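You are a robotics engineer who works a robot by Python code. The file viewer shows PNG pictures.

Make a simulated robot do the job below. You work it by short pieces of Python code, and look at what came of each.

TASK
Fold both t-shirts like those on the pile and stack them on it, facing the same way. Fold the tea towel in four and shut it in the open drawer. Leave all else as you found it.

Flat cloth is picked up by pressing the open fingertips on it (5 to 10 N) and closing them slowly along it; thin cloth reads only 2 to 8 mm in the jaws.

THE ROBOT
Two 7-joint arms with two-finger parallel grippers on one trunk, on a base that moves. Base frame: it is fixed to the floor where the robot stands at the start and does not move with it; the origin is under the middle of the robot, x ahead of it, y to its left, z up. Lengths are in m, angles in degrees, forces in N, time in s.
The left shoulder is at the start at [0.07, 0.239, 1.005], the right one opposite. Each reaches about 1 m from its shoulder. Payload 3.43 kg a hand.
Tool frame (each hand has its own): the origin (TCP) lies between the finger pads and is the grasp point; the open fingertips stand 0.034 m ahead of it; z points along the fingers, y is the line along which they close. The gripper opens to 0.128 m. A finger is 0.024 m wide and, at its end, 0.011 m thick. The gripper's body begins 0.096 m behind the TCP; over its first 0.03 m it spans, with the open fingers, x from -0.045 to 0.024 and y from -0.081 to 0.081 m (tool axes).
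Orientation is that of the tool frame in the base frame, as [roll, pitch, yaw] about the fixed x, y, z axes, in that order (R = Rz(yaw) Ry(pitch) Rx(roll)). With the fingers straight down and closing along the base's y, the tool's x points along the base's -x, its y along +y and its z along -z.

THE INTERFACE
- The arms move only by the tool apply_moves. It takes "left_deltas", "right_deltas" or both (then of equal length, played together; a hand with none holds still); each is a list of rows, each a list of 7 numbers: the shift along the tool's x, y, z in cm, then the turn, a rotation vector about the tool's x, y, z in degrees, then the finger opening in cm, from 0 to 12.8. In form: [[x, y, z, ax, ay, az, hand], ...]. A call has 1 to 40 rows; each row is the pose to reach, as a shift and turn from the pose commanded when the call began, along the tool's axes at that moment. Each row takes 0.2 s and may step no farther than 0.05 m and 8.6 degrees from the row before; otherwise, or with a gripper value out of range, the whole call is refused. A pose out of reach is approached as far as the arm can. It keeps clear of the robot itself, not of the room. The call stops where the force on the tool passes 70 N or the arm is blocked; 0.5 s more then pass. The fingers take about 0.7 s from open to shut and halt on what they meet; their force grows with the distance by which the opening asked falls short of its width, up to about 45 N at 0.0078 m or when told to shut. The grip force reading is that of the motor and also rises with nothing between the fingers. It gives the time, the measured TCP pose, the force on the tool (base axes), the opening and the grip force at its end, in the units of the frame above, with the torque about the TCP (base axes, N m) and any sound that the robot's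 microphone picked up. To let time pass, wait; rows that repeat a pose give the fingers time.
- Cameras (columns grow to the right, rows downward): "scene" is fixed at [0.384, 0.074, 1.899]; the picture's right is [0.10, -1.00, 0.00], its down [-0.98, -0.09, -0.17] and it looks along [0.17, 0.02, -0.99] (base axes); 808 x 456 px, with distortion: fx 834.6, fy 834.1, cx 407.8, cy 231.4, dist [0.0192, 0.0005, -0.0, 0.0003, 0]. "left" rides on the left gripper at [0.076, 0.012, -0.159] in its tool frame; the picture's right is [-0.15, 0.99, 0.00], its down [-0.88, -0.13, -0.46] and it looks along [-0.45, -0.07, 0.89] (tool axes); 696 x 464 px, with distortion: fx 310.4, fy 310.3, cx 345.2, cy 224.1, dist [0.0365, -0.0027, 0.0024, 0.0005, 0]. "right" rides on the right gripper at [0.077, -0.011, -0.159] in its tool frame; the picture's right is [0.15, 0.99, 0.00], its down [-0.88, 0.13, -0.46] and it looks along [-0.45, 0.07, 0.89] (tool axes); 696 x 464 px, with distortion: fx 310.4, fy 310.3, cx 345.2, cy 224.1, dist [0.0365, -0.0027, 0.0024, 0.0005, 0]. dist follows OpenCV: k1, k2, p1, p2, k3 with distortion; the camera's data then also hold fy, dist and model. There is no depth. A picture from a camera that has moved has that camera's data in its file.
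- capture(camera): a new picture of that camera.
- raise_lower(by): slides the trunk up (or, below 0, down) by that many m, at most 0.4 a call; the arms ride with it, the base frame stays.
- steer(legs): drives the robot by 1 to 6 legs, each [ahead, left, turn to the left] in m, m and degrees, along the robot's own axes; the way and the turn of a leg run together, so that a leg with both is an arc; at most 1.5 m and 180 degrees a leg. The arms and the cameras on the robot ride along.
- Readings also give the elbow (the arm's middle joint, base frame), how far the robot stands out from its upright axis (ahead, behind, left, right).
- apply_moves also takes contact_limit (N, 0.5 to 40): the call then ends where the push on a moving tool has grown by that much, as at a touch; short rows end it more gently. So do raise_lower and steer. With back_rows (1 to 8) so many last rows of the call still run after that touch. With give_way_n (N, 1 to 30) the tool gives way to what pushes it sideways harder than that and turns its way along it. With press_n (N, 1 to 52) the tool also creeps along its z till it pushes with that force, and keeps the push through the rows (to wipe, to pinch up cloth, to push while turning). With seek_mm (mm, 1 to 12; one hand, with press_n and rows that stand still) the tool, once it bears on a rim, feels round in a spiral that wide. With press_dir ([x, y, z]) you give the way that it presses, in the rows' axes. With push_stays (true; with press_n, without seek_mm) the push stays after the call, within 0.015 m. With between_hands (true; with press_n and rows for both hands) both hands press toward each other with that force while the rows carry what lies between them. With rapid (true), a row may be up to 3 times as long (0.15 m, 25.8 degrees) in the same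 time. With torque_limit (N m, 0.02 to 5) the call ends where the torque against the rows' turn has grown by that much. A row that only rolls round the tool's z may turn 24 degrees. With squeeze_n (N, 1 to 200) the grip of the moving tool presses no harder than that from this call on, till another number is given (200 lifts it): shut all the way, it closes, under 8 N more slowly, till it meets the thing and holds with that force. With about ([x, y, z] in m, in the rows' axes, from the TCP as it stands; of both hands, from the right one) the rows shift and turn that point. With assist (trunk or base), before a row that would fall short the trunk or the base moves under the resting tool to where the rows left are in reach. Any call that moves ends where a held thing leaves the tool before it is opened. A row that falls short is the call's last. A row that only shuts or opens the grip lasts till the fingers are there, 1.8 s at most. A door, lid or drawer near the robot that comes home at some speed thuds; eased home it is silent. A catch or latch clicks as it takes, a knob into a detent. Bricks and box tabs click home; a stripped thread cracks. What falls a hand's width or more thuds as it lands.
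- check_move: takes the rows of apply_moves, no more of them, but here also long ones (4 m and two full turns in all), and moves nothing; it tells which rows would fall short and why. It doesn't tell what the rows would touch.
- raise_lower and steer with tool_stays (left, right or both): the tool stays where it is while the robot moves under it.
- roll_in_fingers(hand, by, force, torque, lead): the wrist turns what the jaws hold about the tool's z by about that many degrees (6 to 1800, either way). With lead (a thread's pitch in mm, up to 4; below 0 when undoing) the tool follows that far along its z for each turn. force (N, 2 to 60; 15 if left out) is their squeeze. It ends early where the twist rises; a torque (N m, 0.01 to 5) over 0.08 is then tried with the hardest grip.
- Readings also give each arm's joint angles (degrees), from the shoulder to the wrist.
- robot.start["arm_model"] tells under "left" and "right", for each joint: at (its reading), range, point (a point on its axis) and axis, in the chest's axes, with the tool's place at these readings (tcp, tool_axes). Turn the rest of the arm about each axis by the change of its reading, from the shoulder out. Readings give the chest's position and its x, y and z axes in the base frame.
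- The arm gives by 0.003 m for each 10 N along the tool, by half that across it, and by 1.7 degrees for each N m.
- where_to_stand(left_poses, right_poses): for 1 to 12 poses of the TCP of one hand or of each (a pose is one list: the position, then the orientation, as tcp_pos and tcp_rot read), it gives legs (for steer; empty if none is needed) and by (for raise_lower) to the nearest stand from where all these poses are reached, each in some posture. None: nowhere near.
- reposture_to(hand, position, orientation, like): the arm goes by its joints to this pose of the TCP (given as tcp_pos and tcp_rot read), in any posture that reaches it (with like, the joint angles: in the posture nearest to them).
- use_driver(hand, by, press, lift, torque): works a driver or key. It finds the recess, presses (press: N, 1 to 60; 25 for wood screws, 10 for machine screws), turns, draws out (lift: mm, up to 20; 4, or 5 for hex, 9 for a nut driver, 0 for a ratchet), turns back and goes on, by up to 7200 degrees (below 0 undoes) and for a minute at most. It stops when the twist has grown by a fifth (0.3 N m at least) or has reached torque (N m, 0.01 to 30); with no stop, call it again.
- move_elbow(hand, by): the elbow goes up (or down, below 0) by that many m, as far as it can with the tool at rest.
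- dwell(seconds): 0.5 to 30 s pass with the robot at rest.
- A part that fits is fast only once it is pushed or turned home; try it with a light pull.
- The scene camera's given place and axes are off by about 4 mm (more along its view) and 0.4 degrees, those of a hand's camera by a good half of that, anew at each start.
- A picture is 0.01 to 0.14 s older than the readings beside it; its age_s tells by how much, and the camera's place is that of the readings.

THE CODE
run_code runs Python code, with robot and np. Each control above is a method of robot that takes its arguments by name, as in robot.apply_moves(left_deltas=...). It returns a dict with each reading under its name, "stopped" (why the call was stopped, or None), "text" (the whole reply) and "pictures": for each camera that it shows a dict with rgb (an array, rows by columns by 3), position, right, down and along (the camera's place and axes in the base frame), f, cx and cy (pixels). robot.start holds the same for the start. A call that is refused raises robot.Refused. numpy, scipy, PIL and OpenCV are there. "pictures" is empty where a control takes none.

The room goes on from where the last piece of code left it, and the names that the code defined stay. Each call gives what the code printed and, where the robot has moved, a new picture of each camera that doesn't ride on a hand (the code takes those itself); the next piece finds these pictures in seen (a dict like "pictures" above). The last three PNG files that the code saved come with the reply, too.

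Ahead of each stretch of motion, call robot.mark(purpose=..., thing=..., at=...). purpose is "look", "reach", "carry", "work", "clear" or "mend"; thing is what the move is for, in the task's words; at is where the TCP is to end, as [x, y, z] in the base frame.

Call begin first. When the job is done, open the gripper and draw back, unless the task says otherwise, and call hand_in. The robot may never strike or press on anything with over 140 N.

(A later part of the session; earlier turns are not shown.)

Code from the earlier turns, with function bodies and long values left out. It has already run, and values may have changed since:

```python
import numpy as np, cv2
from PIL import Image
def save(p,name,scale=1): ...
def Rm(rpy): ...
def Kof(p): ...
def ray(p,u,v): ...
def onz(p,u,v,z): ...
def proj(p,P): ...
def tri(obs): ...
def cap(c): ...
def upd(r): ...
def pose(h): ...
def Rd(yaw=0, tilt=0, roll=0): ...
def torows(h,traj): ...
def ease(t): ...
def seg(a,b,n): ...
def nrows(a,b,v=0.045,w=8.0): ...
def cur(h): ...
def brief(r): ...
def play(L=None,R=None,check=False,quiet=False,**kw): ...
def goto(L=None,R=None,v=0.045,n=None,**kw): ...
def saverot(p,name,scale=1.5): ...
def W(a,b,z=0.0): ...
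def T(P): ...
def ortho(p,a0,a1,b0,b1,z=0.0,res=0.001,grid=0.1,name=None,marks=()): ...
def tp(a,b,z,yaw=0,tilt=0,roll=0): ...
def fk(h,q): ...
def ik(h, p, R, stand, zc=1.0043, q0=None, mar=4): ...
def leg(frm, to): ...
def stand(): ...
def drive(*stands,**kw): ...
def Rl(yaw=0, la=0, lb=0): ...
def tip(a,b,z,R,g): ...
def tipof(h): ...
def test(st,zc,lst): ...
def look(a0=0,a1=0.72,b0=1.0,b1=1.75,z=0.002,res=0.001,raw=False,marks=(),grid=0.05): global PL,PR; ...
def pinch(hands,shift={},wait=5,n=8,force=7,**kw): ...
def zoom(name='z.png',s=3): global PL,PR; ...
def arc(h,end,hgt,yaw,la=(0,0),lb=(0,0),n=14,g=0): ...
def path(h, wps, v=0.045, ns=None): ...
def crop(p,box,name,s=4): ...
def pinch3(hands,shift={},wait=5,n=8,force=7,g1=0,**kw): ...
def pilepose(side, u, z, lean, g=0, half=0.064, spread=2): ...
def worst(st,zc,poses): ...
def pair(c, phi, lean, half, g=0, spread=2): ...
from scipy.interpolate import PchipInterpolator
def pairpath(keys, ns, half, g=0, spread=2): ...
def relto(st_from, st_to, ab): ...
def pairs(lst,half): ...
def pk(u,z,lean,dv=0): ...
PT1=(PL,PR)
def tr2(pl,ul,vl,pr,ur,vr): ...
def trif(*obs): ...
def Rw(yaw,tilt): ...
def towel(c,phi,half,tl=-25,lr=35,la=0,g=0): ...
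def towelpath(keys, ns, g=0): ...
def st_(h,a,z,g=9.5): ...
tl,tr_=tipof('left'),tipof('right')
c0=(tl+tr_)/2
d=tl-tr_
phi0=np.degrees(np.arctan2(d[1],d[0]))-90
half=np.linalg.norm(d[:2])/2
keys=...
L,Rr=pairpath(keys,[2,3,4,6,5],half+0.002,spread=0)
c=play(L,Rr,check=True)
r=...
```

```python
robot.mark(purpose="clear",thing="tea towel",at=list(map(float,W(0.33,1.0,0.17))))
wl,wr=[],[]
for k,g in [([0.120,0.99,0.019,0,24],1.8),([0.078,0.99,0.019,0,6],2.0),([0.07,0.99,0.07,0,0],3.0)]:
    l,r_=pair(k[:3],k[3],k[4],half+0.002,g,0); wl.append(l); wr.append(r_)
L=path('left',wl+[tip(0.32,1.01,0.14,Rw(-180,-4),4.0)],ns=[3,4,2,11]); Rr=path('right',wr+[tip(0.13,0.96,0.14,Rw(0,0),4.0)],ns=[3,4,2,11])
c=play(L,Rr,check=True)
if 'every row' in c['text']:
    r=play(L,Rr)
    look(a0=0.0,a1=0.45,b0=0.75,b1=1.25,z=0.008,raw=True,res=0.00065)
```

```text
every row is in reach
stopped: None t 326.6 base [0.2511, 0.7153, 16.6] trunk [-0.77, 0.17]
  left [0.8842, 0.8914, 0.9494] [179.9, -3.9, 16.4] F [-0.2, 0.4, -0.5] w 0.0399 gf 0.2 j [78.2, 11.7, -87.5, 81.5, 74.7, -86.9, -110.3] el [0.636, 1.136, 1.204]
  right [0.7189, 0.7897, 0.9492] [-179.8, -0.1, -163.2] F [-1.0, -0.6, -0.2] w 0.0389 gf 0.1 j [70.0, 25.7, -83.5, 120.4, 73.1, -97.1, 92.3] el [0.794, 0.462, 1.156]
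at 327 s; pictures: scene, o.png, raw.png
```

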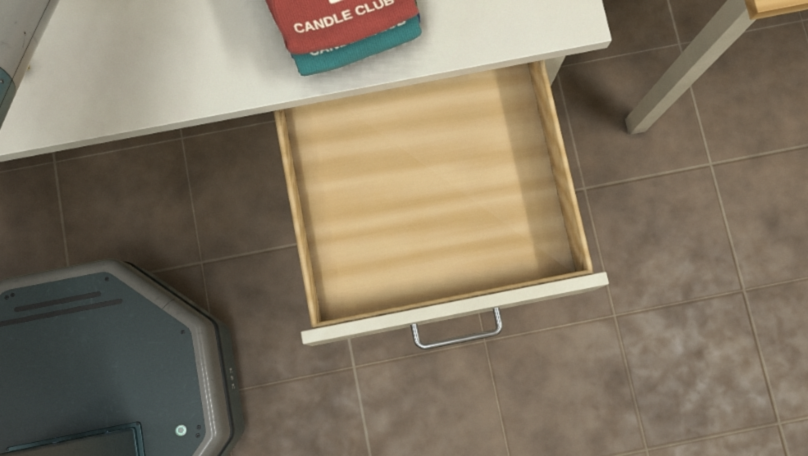

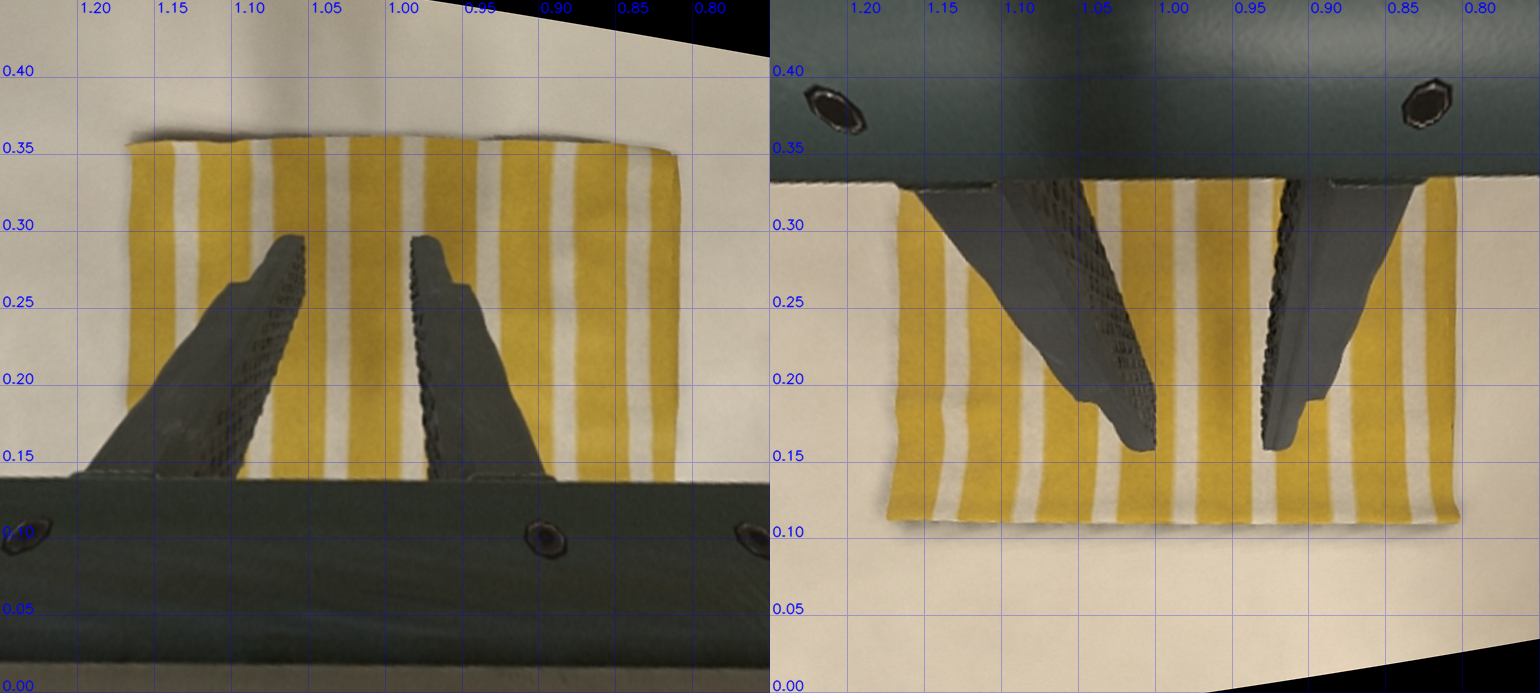

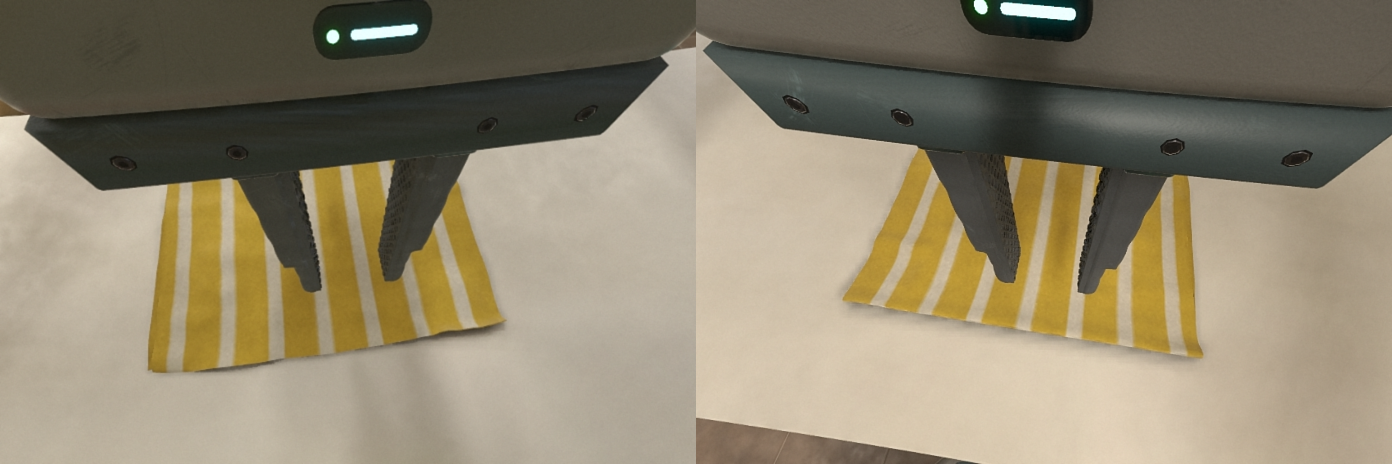

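```python
Ps=cap('scene')
crop(PT1[0],(440,120,696,350),'c1.png',4); crop(PT1[1],(0,180,260,464),'c2.png',4)
im=Image.fromarray(Ps['rgb']).crop((260,40,630,370)); im.resize((1110,990),Image.LANCZOS).save('c3.png')
```

```text
at 327 s; pictures: c1.png, c2.png, c3.png
```

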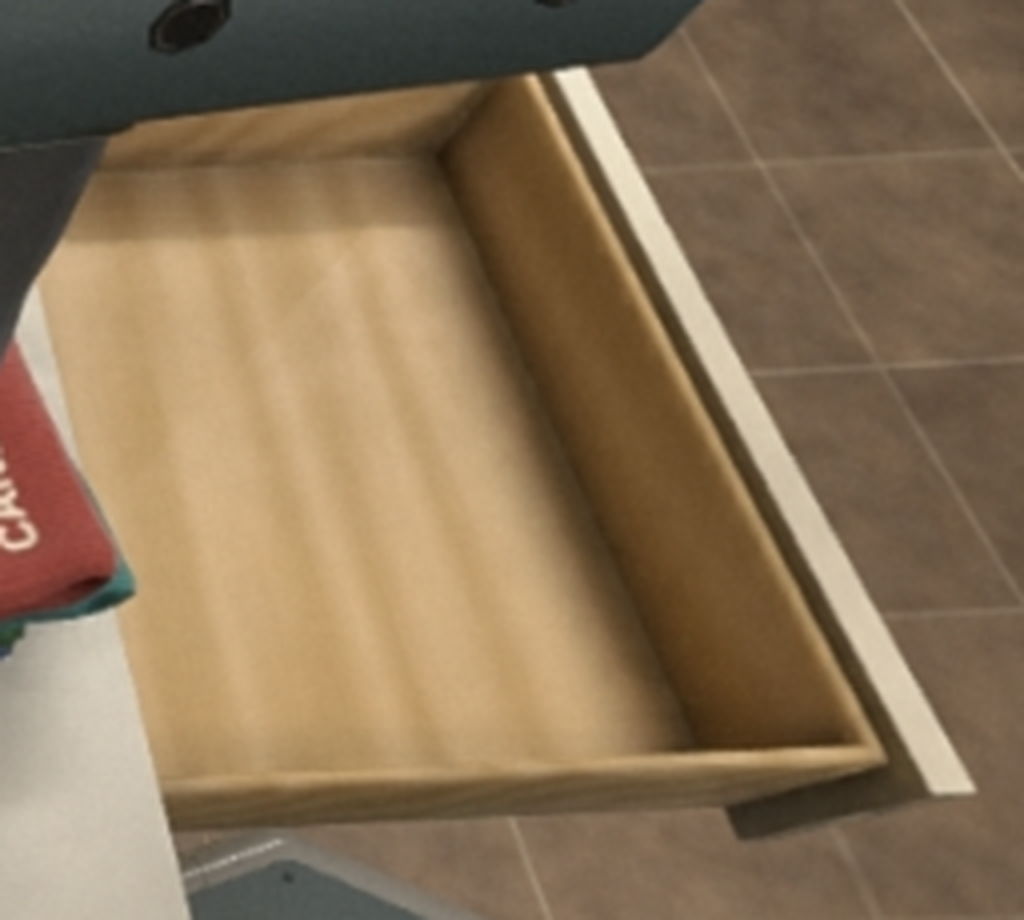

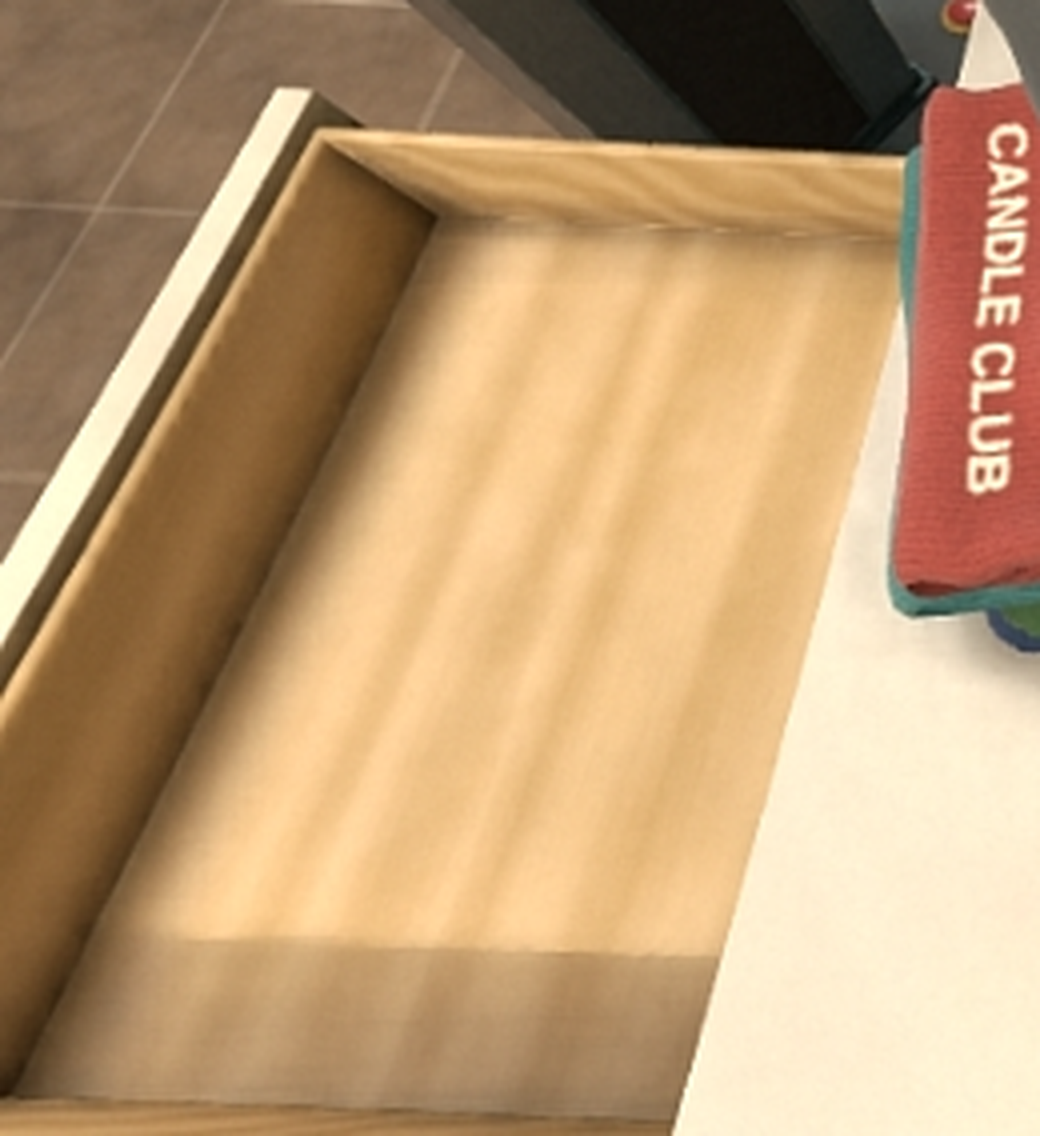

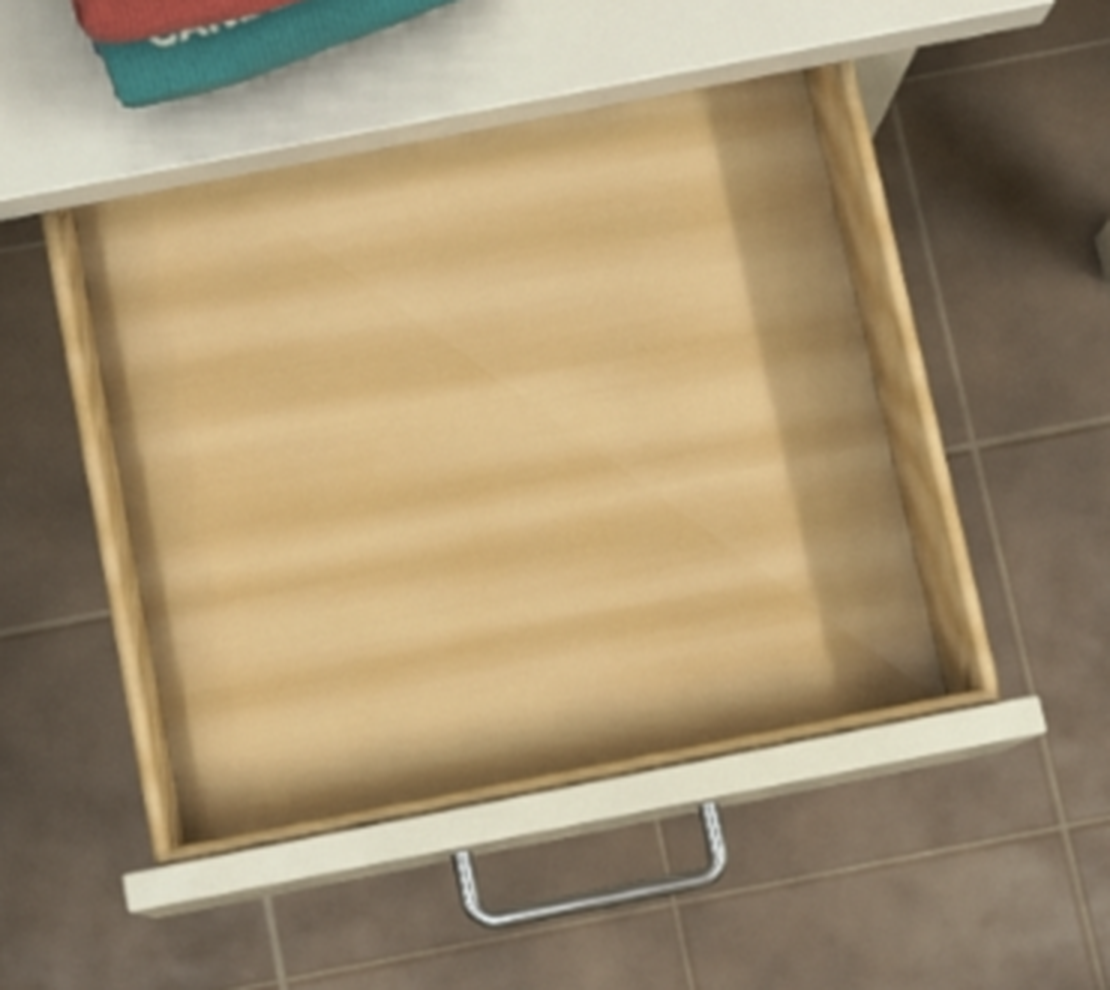

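```python
def f1(x,y): return (PT1[0],695-(440+x/4-0.4),463-(120+y/4-0.4))
def f2(x,y): return (PT1[1],695-(x/4-0.4),463-(180+y/4-0.4))
def f3(x,y): return (Ps,260+x/3-0.3+0.3,40+y/3-0.3+2.6)
def tt(*o):
    X,e=tri(o); print(T(X),np.array(e).ravel())
print('floor FR'); tt(f1(441,153),f2(15,1092),f3(945,692))
print('floor FL'); tt(f2(437,215),f3(181,843))
print('rim FL'); tt(f1(885,762),f2(318,130),f3(160,860))
print('front top L outer'); tt(f1(974,793),f2(279,88),f3(128,911))
print('front top R outer'); tt(f1(584,67),f3(1046,730))
print('front bottom L inner',[T(onz(PT1[0],*f1(738,838)[1:],z)) for z in (0.6,0.62,0.64)])
for z in (0.68,0.70): print([T(onz(Ps,*f3(x,y)[1:],z)) for x,y in [(490,918),(718,878),(460,855)]])
```

```text
floor FR
[-0.3046  0.0998 -0.1085] [ 2.7  1.9 -0.8  3.1 -0.8  3. ]
floor FL
[-0.3024  0.4791 -0.1051] [-0.8  0.9  1.5  0.3]
rim FL
[-0.3147  0.4887 -0.0385] [ 1.6  2.9 -1.7  0.8 -1.6  2. ]
front top L outer
[-0.3346  0.5054 -0.0303] [ 0.9  2.2 -1.5  0.5 -1.2  1.4]
front top R outer
[-0.3421  0.0877 -0.0408] [  5.8   6.6 -10.4   9.4]
front bottom L inner [array([-0.3597,  0.5011, -0.175 ]), array([-0.3426,  0.504 , -0.155 ]), array([-0.3255,  0.5069, -0.135 ])]
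[array([-0.3664,  0.3404, -0.095 ]), array([-0.3687,  0.2285, -0.095 ]), array([-0.334 ,  0.3487, -0.095 ])]
[array([-0.3669,  0.3408, -0.075 ]), array([-0.3692,  0.2308, -0.075 ]), array([-0.335 ,  0.3491, -0.075 ])]
at 327 s; pictures: none, as the robot has not moved
```

```python
SD=(-0.62,0.30,0)
poses=[]
for k in [(-0.03,0.29,0.10,0,0),(-0.12,0.29,0.0,0,10),(-0.25,0.29,-0.09,0,20)]:
    l,r_=pair(k[:3],k[3],k[4],0.096); poses+=[('left',l),('right',r_)]
poses+=[('right',tip(-0.39,0.285,-0.08,Rw(0,45),0)),('right',tip(-0.02,0.285,-0.08,Rw(0,60),0))]
for st,zc in [(SD,1.29),((-0.68,0.33,0),1.29),((-0.68,0.33,0),1.15)]: test(st,zc,poses)
robot.mark(purpose="reach",thing="tea towel, middle line",at=list(map(float,W(0.327,0.987,0.04))))
Lt=tip(0.327,0.987,0.010,Rw(-180,-2),4.0); Rt=tip(0.135,0.987,0.010,Rw(0,0),4.0)
c=goto(Lt,Rt,n=5,check=True)
if 'every row' in c['text']:
    r=goto(Lt,Rt,n=5,quiet=True)
    r=pinch(['left','right'],{},wait=4,n=10)
    zoom()
```

```text
(-0.62, 0.3, 0) 1.29
    left [-0.03  0.39  0.13] [  85.   25. -106.   96.   84.  -71.  -17.] 0.0 [-0.16  0.69  0.47]
    right [-0.03  0.19  0.13] [ 79.  28. -97.  97.  80. -77. -20.] 0.0 [-0.17 -0.12  0.44]
    left [-0.13  0.39  0.03] [  78.   25. -118.  113.   54.  -64.   11.] 0.0 [-0.17  0.7   0.42]
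    right [-0.13  0.19  0.03] [  74.   30. -113.  114.   53.  -68.    6.] 0.0 [-0.18 -0.13  0.4 ]
    left [-0.26  0.39 -0.06] [  63.   20. -131.  122.   20.  -78.   37.] 0.0 [-0.2   0.66  0.31]
    right [-0.26  0.19 -0.06] [  61.   24. -129.  123.   18.  -78.   34.] 0.0 [-0.21 -0.09  0.31]
    right [-0.41  0.29 -0.06] [  16.   16. -114.  117.  -35. -111.  103.] 0.0 [-0.45 -0.03  0.11]
    right [-0.05  0.29 -0.06] [  48.   13. -113.   89.  -16.  -82.  115.] 0.0 [-0.25 -0.01  0.22]
(-0.68, 0.33, 0) 1.29
    left [-0.03  0.39  0.13] [  84.   18. -104.   81.   88.  -72.  -26.] 0.0 [-0.2   0.67  0.47]
    right [-0.03  0.19  0.13] [ 79.  28. -95.  85.  82. -77. -31.] 0.0 [-0.23 -0.08  0.44]
    left [-0.13  0.39  0.03] [  79.   20. -117.  101.   62.  -61.    3.] 0.0 [-0.21  0.69  0.43]
    right [-0.13  0.19  0.03] [  75.   32. -111.  105.   59.  -63.   -5.] 0.0 [-0.25 -0.11  0.41]
    left [-0.26  0.39 -0.06] [  66.   17. -127.  114.   27.  -72.   32.] 0.0 [-0.24  0.67  0.33]
    right [-0.26  0.19 -0.06] [  64.   30. -125.  118.   22.  -70.   25.] 0.0 [-0.28 -0.1   0.33]
    right [-0.41  0.29 -0.06] [  31.   17. -122.  119.  -22. -111.  115.] 0.0 [-0.41 -0.01  0.15]
    right [-0.05  0.29 -0.06] [  52.   15. -113.   84.  -14.  -73.  117.] 0.0 [-0.29  0.01  0.25]
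(-0.68, 0.33, 0) 1.15
    left [-0.03  0.39  0.13] [ 94.  20. -97.  85.  95. -83. -25.] 0.0 [-0.2   0.68  0.4 ]
    right [-0.03  0.19  0.13] [ 88.  29. -88.  90.  89. -90. -30.] 0.0 [-0.23 -0.09  0.36]
    left [-0.13  0.39  0.03] [  90.   24. -108.  111.   73.  -71.    1.] 0.0 [-0.21  0.71  0.37]
    right [-0.13  0.19  0.03] [  84.   36. -101.  115.   70.  -76.   -7.] 0.0 [-0.25 -0.14  0.33]
    left [-0.26  0.39 -0.06] [  78.   20. -120.  131.   40.  -82.   33.] 0.0 [-0.21  0.69  0.28]
    right [-0.26  0.19 -0.06] [  75.   34. -118.  136.   35.  -81.   23.] 0.0 [-0.26 -0.13  0.27]
    right [-0.41  0.29 -0.06] [   3.   19.  -86.  140.  -44. -111.   66.] 0.34 [-0.59 -0.02 -0.04]
    right [-0.05  0.29 -0.06] [  60.   21. -105.  105.   -6.  -85.  105.] 0.0 [-0.26 -0.04  0.16]
every row is in reach
stopped: None t 334.0 base [0.2511, 0.7153, 16.6] trunk [-0.77, 0.17]
  left [0.9001, 0.8723, 0.8163] [179.9, -2.2, 16.4] F [-1.4, 1.1, 6.8] w 0.0021 gf 45.0 j [68.8, 4.6, -91.4, 64.2, 70.0, -76.9, -117.8] el [0.635, 1.08, 1.133]
  right [0.7176, 0.8194, 0.8159] [179.8, 0.6, -163.6] F [-0.8, -0.9, 7.2] w 0.0021 gf 44.9 j [60.1, 21.6, -90.8, 108.0, 59.1, -87.4, 87.4] el [0.764, 0.485, 1.084]
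left tip [0.3281 0.987  0.0073]
right tip [0.1372 0.9885 0.0069]
at 334 s; pictures: scene, z.png
```

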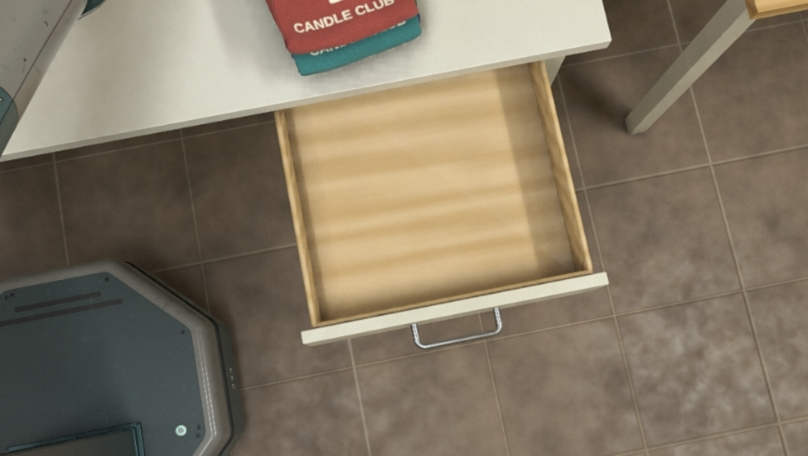

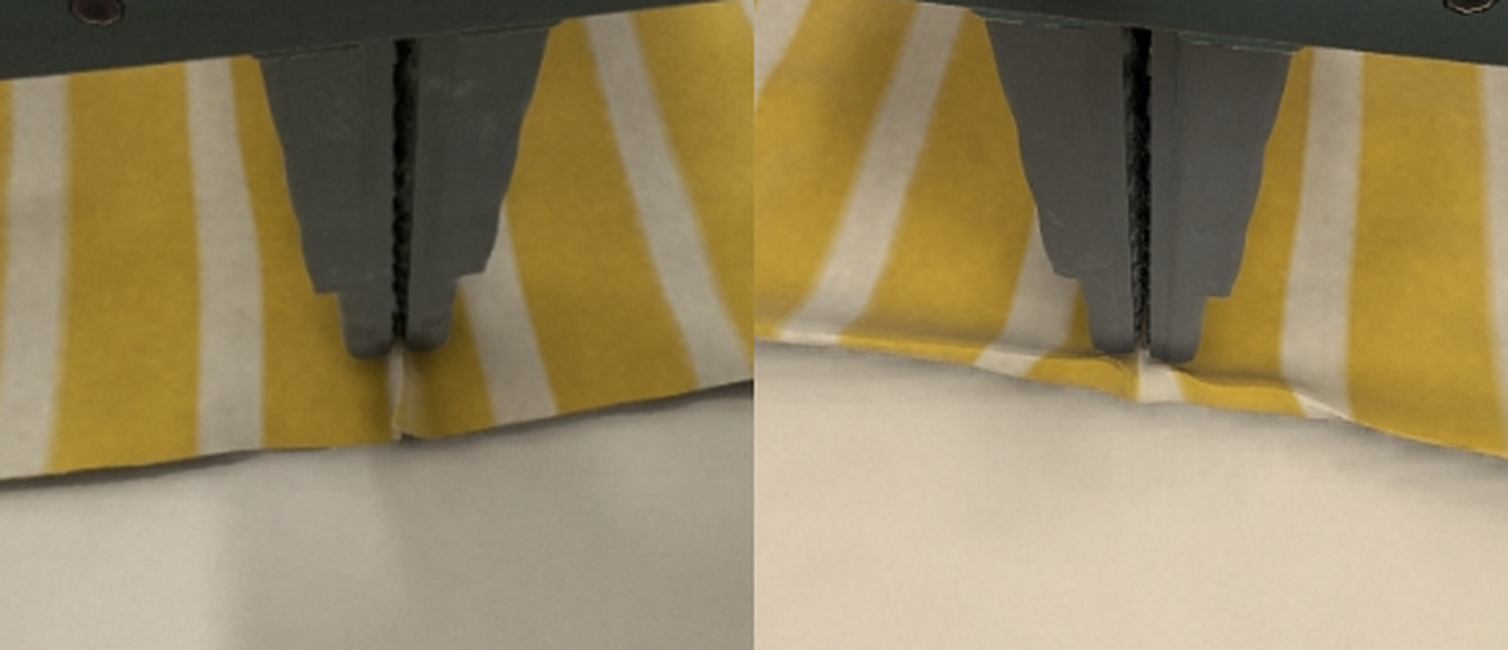

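```python
tl,tr_=tipof('left'),tipof('right'); c0=(tl+tr_)/2; half=np.linalg.norm((tl-tr_)[:2])/2+0.001; print(c0,half)
robot.mark(purpose="work",thing="tea towel, fold in four",at=list(map(float,W(0.33,0.987,0.23))))
keys=[[*c0,-90,0],[c0[0],c0[1],0.10,-90,0]]
L,Rr=pairpath(keys,[5],half,spread=0)
r=play(L,Rr)
look(a0=0.0,a1=0.45,b0=0.75,b1=1.25,z=0.008,raw=True,res=0.00065)
```

```text
[0.2326 0.9878 0.0071] 0.09648110480436511
stopped: None t 335.5 base [0.2511, 0.7153, 16.6] trunk [-0.77, 0.17]
  left [0.9015, 0.8735, 0.9052] [-179.8, -0.1, 16.9] F [-1.3, -1.0, -0.9] w 0.0021 gf 45.0 j [74.7, 6.2, -87.4, 69.7, 74.9, -85.6, -115.8] el [0.646, 1.096, 1.179]
  right [0.7178, 0.8182, 0.9061] [180.0, -0.4, -163.6] F [-0.3, 0.0, 0.1] w 0.0021 gf 44.5 j [66.6, 22.1, -85.9, 114.6, 68.4, -94.4, 91.0] el [0.786, 0.487, 1.13]
at 336 s; pictures: scene, o.png, raw.png
```

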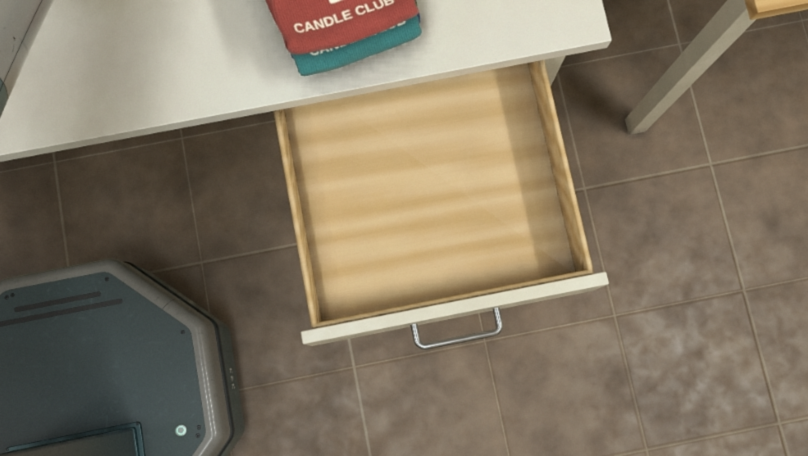

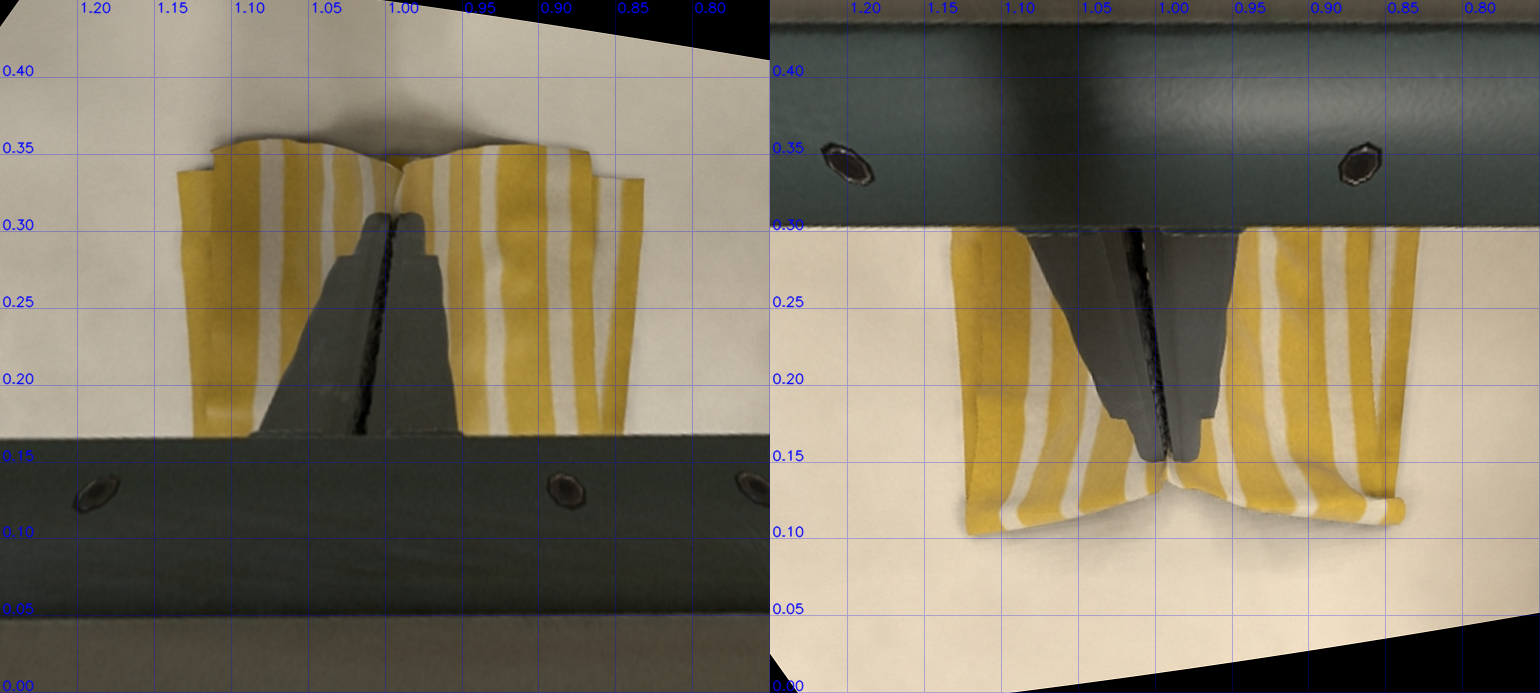

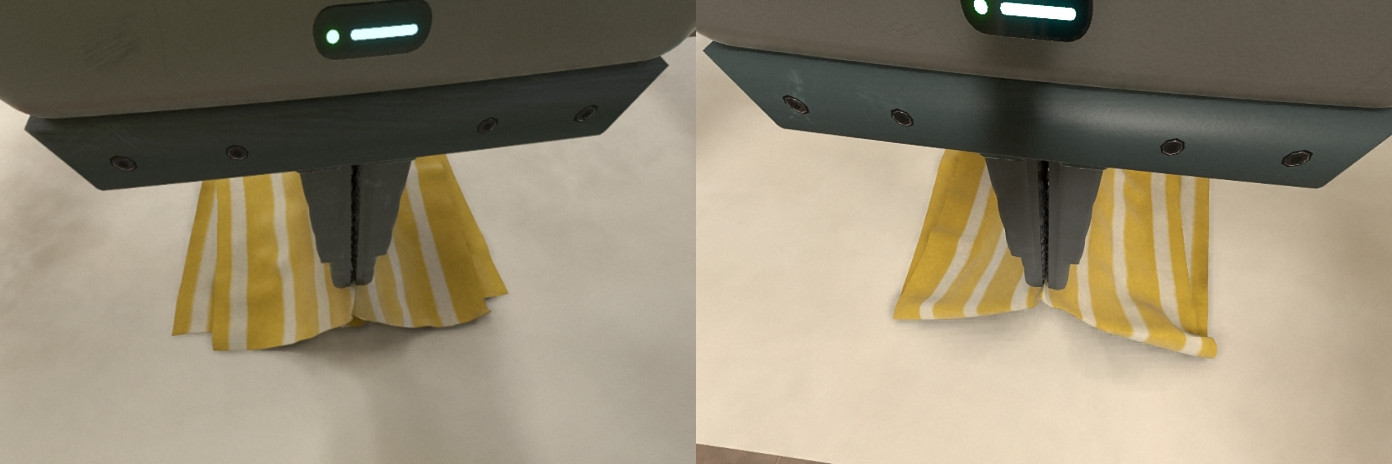

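```python
robot.mark(purpose="mend",thing="tea towel, lower layer missed",at=list(map(float,W(0.115,1.10,0.10))))
wl,wr=pairs([([c0[0],c0[1],0.055,-90,0],0),([c0[0],c0[1],0.058,-90,0],3.0),([c0[0],c0[1]+0.0,0.11,-90,0],3.6)],half)
L=path('left',wl+[tip(0.125,1.11,0.10,Rl(-90,-6),3.6)],ns=[2,3,2,12]); Rr=path('right',wr+[tip(0.13,0.86,0.10,Rl(90,-6),3.6)],ns=[2,3,2,12])
c=play(L,Rr,check=True)
if 'every row' in c['text']:
    r=play(L,Rr)
    look(a0=0.0,a1=0.45,b0=0.75,b1=1.25,z=0.010,raw=True,res=0.00065)
```

```text
every row is in reach
stopped: None t 340.2 base [0.2511, 0.7153, 16.6] trunk [-0.77, 0.17]
  left [0.6685, 0.9326, 0.9089] [174.2, 0.1, 106.5] F [0.9, 0.4, -0.7] w 0.0365 gf 0.0 j [61.6, 30.1, -81.9, 125.4, 60.1, -98.5, 0.9] el [0.527, 1.242, 1.109]
  right [0.7442, 0.6935, 0.9088] [-174.0, 0.0, -73.3] F [-0.6, -0.1, 0.6] w 0.0365 gf 0.0 j [76.3, 40.3, -99.6, 128.2, 64.0, -82.4, 0.7] el [0.782, 0.359, 1.202]
at 340 s; pictures: scene, o.png, raw.png
```

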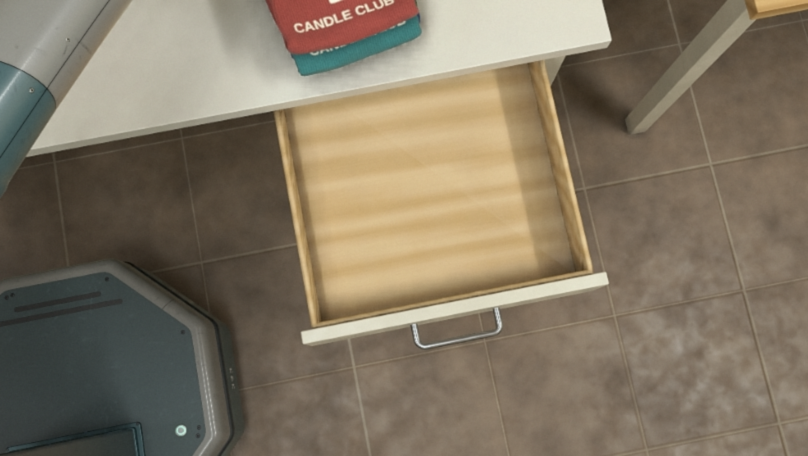

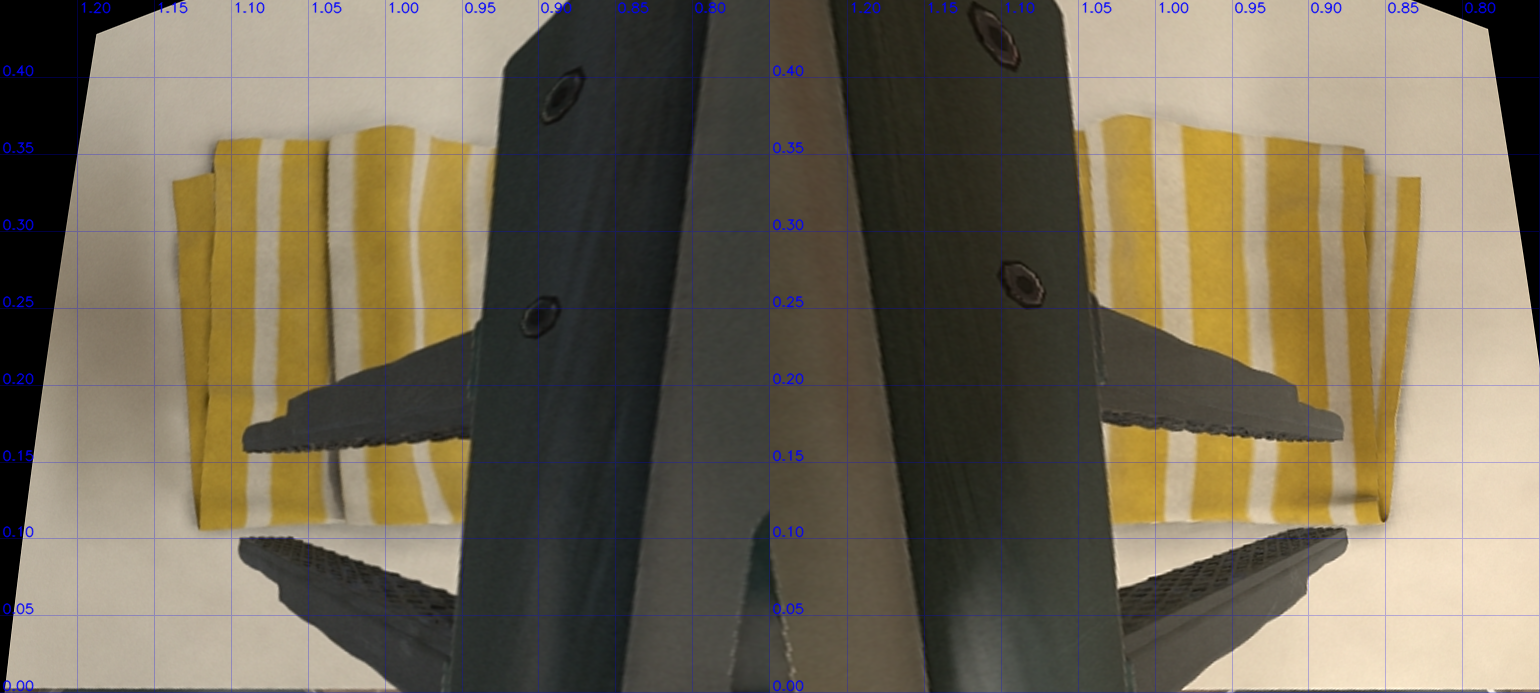

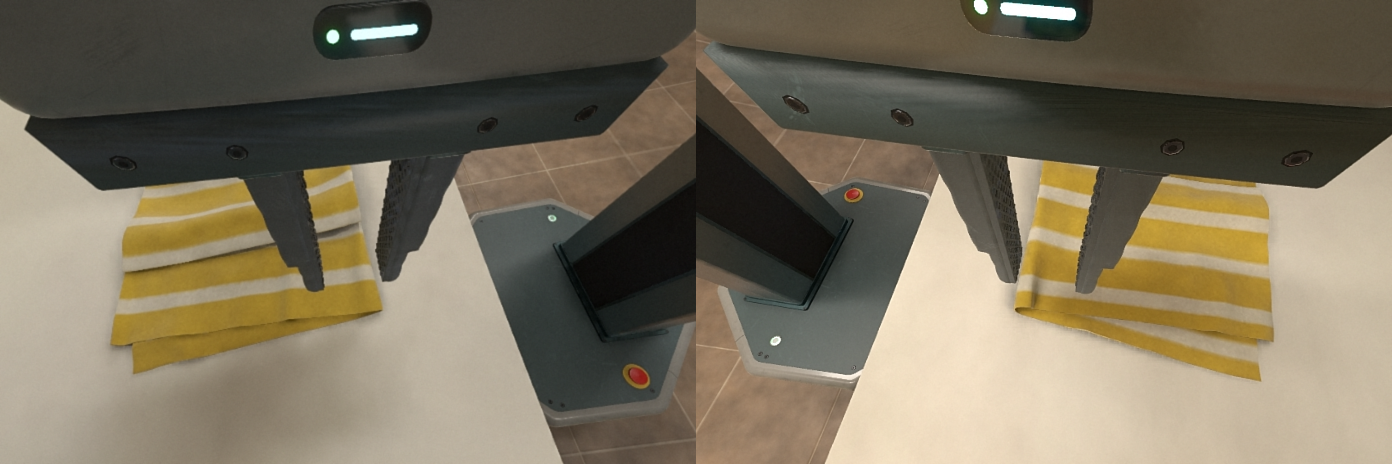

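```python
print(stand(), tipof('left'), tipof('right'))
```

```text
[-0.34    1.0215  0.05  ] [0.1254 1.1108 0.1001] [0.13   0.8601 0.1   ]
at 340 s; pictures: none, as the robot has not moved
```

```python
look(0.0,0.5,0.72,1.28,z=0.006,res=0.0008,raw=True)
```

```text
at 340 s; pictures: o.png, raw.png
```

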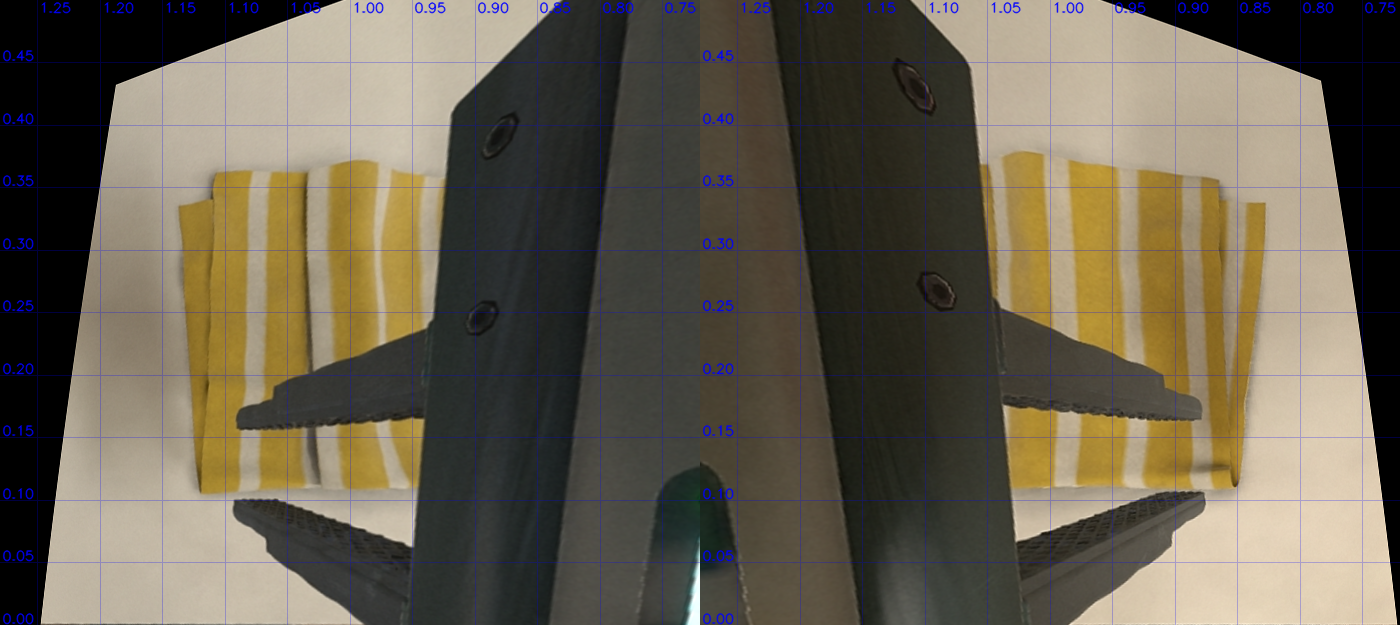

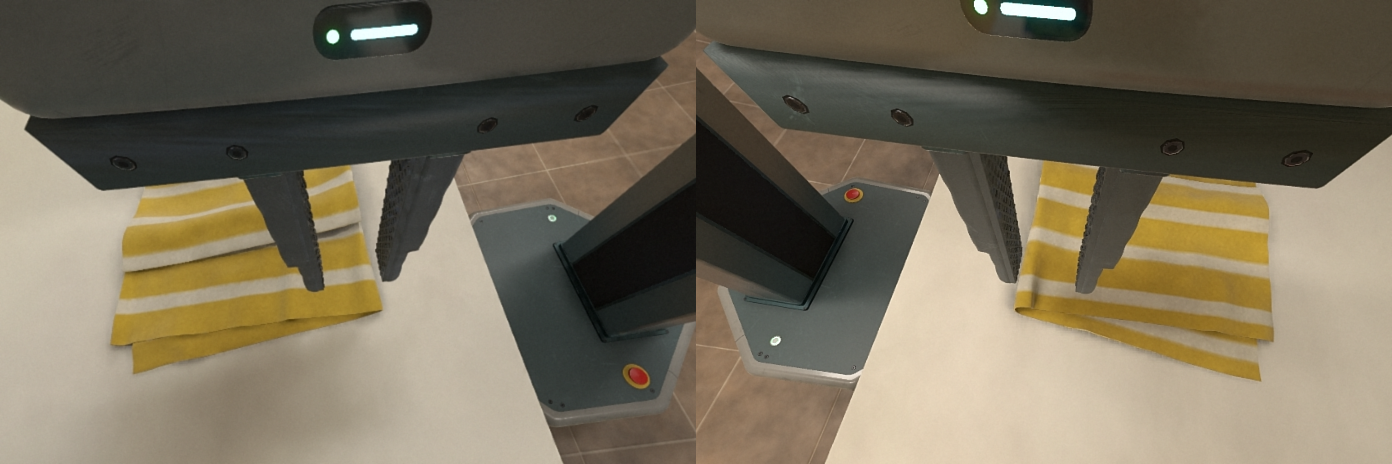

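```python
robot.mark(purpose='mend',thing='tea towel: grip the fold at both ends to take the pleat out',at=list(W(0.121,1.095,0.045)))
goto(tip(0.121,1.096,0.011,Rl(-90,-6),3.6),tip(0.124,0.875,0.011,Rl(90,-6),3.6),n=5)
r=pinch3(['left','right'],{'left':(0.010,0,-0.001),'right':(0.010,0,-0.001)},wait=3,n=8,force=6)
look(0.0,0.5,0.72,1.28,z=0.006,res=0.0008,raw=True)
```

```text
stopped: None t 341.8 base [0.2511, 0.7153, 16.6] trunk [-0.77, 0.17]
  left [0.6683, 0.9165, 0.8201] [173.9, 0.0, 106.5] F [0.0, 0.0, 0.0] w 0.0365 gf 0.1 j [54.6, 28.0, -87.2, 118.1, 49.5, -91.9, -1.5] el [0.512, 1.221, 1.063]
  right [0.734, 0.7065, 0.8198] [-174.0, -0.1, -73.4] F [-1.0, 0.0, 0.6] w 0.0365 gf 0.0 j [68.1, 36.6, -104.0, 121.2, 53.8, -77.4, 1.5] el [0.773, 0.38, 1.147]
stopped: None t 344.6 base [0.2511, 0.7154, 16.6] trunk [-0.77, 0.17]
  left [0.6779, 0.9196, 0.8158] [174.0, 0.2, 106.5] F [-1.4, -0.4, 5.8] w 0.0029 gf 5.1 j [54.7, 27.8, -86.9, 115.8, 49.9, -90.7, -3.2] el [0.513, 1.221, 1.063]
  right [0.7445, 0.7111, 0.8194] [-173.6, 0.1, -73.4] F [-2.2, 1.0, 11.0] w 0.0029 gf 44.6 j [68.3, 36.3, -103.5, 119.3, 54.4, -76.6, 0.0] el [0.774, 0.382, 1.148]
left tip [0.1308 1.0956 0.007 ]
right tip [0.1355 0.877  0.0106]
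at 345 s; pictures: scene, o.png, raw.png
```

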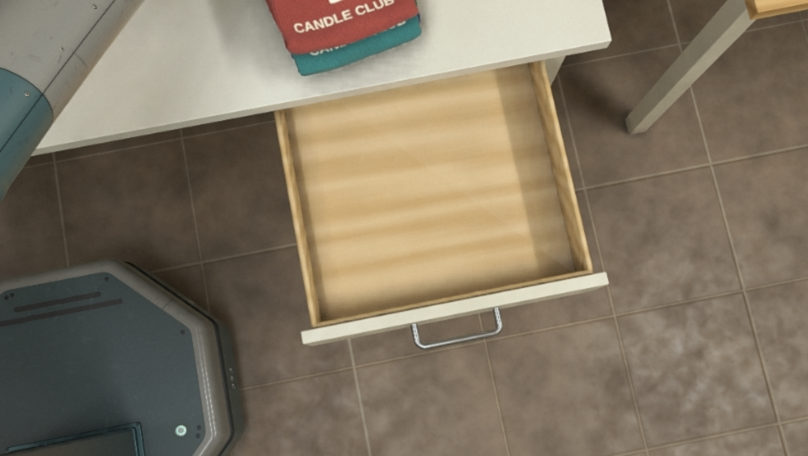

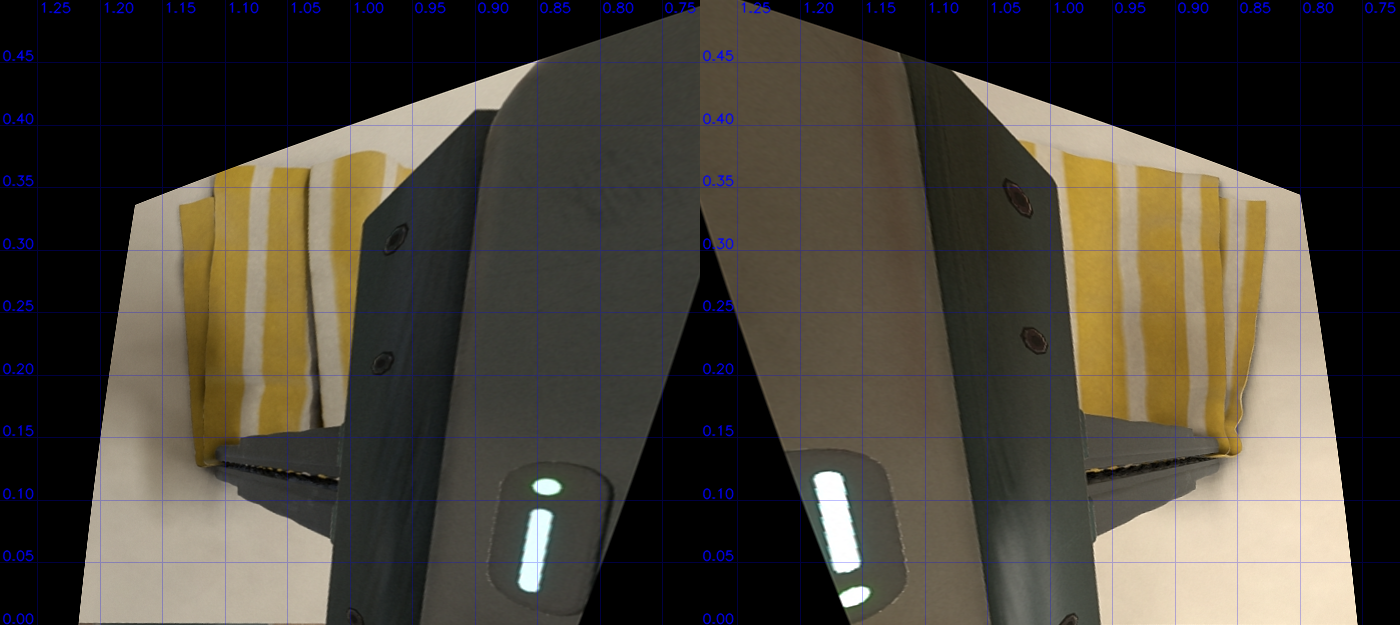

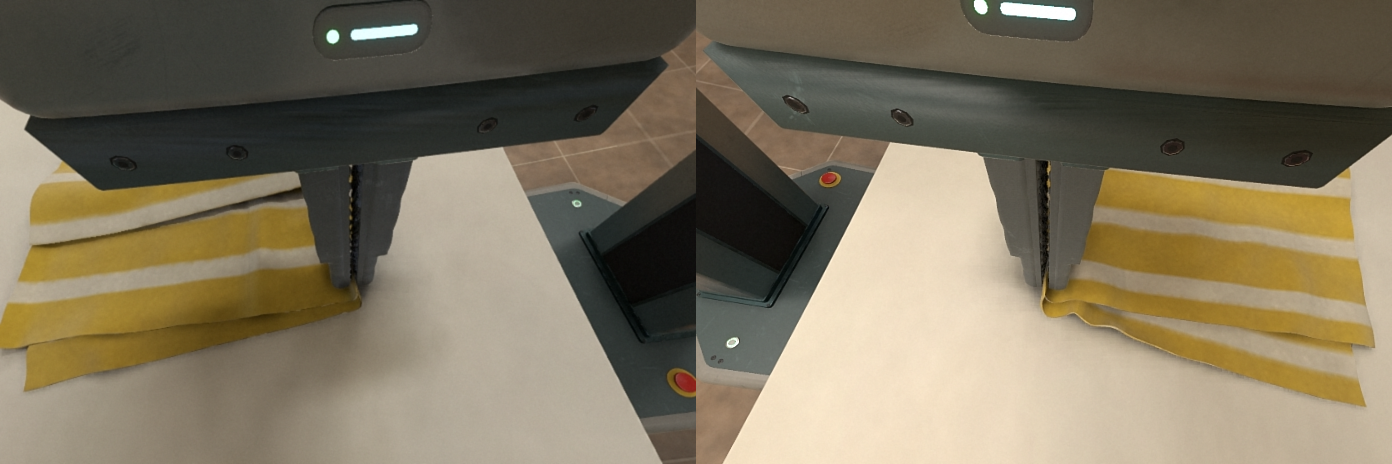

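```python
robot.mark(purpose='mend',thing='tea towel: hang it and draw the pleat out',at=list(W(0.11,1.13,0.315)))
bc=0.986
def pairw(keys,ns,g=0,spread=2):
    # keys rows [a,b,z,phi,lean,half]
    t=np.r_[0,np.cumsum(ns)]; f=PchipInterpolator(t,np.array(keys,float),axis=0); L=[];R=[]
    for i in range(1,t[-1]+1):
        k=f(i); l,r_=pair(k[:3],k[3],k[4],k[5],g,spread); L.append(l); R.append(r_)
    return L,R
keys=[[0.133,bc,0.009,0,6,0.1093],[0.14,bc,0.06,0,5,0.118],[0.135,bc,0.18,0,2,0.138],[0.11,bc,0.285,0,0,0.145]]
L,R=pairw(keys,[3,4,4])
c=play(L,R,check=True)
if 'every row' in c['text']:
    play(L,R)
    look(0.0,0.5,0.72,1.28,z=0.006,res=0.0008,raw=True)
```

```text
every row is in reach
stopped: None t 347.4 base [0.2511, 0.7153, 16.6] trunk [-0.77, 0.17]
  left [0.6511, 0.9488, 1.0921] [179.9, 1.7, 106.7] F [-0.3, -0.2, -1.1] w 0.0029 gf 4.9 j [85.1, 33.6, -76.7, 129.6, 93.0, -99.1, 6.0] el [0.551, 1.273, 1.265]
  right [0.7348, 0.6688, 1.0902] [179.7, 1.8, -73.8] F [-0.6, 0.1, -0.1] w 0.0025 gf 45.2 j [94.4, 45.5, -88.2, 131.9, 95.8, -89.9, -3.3] el [0.777, 0.326, 1.316]
at 347 s; pictures: scene, o.png, raw.png
```

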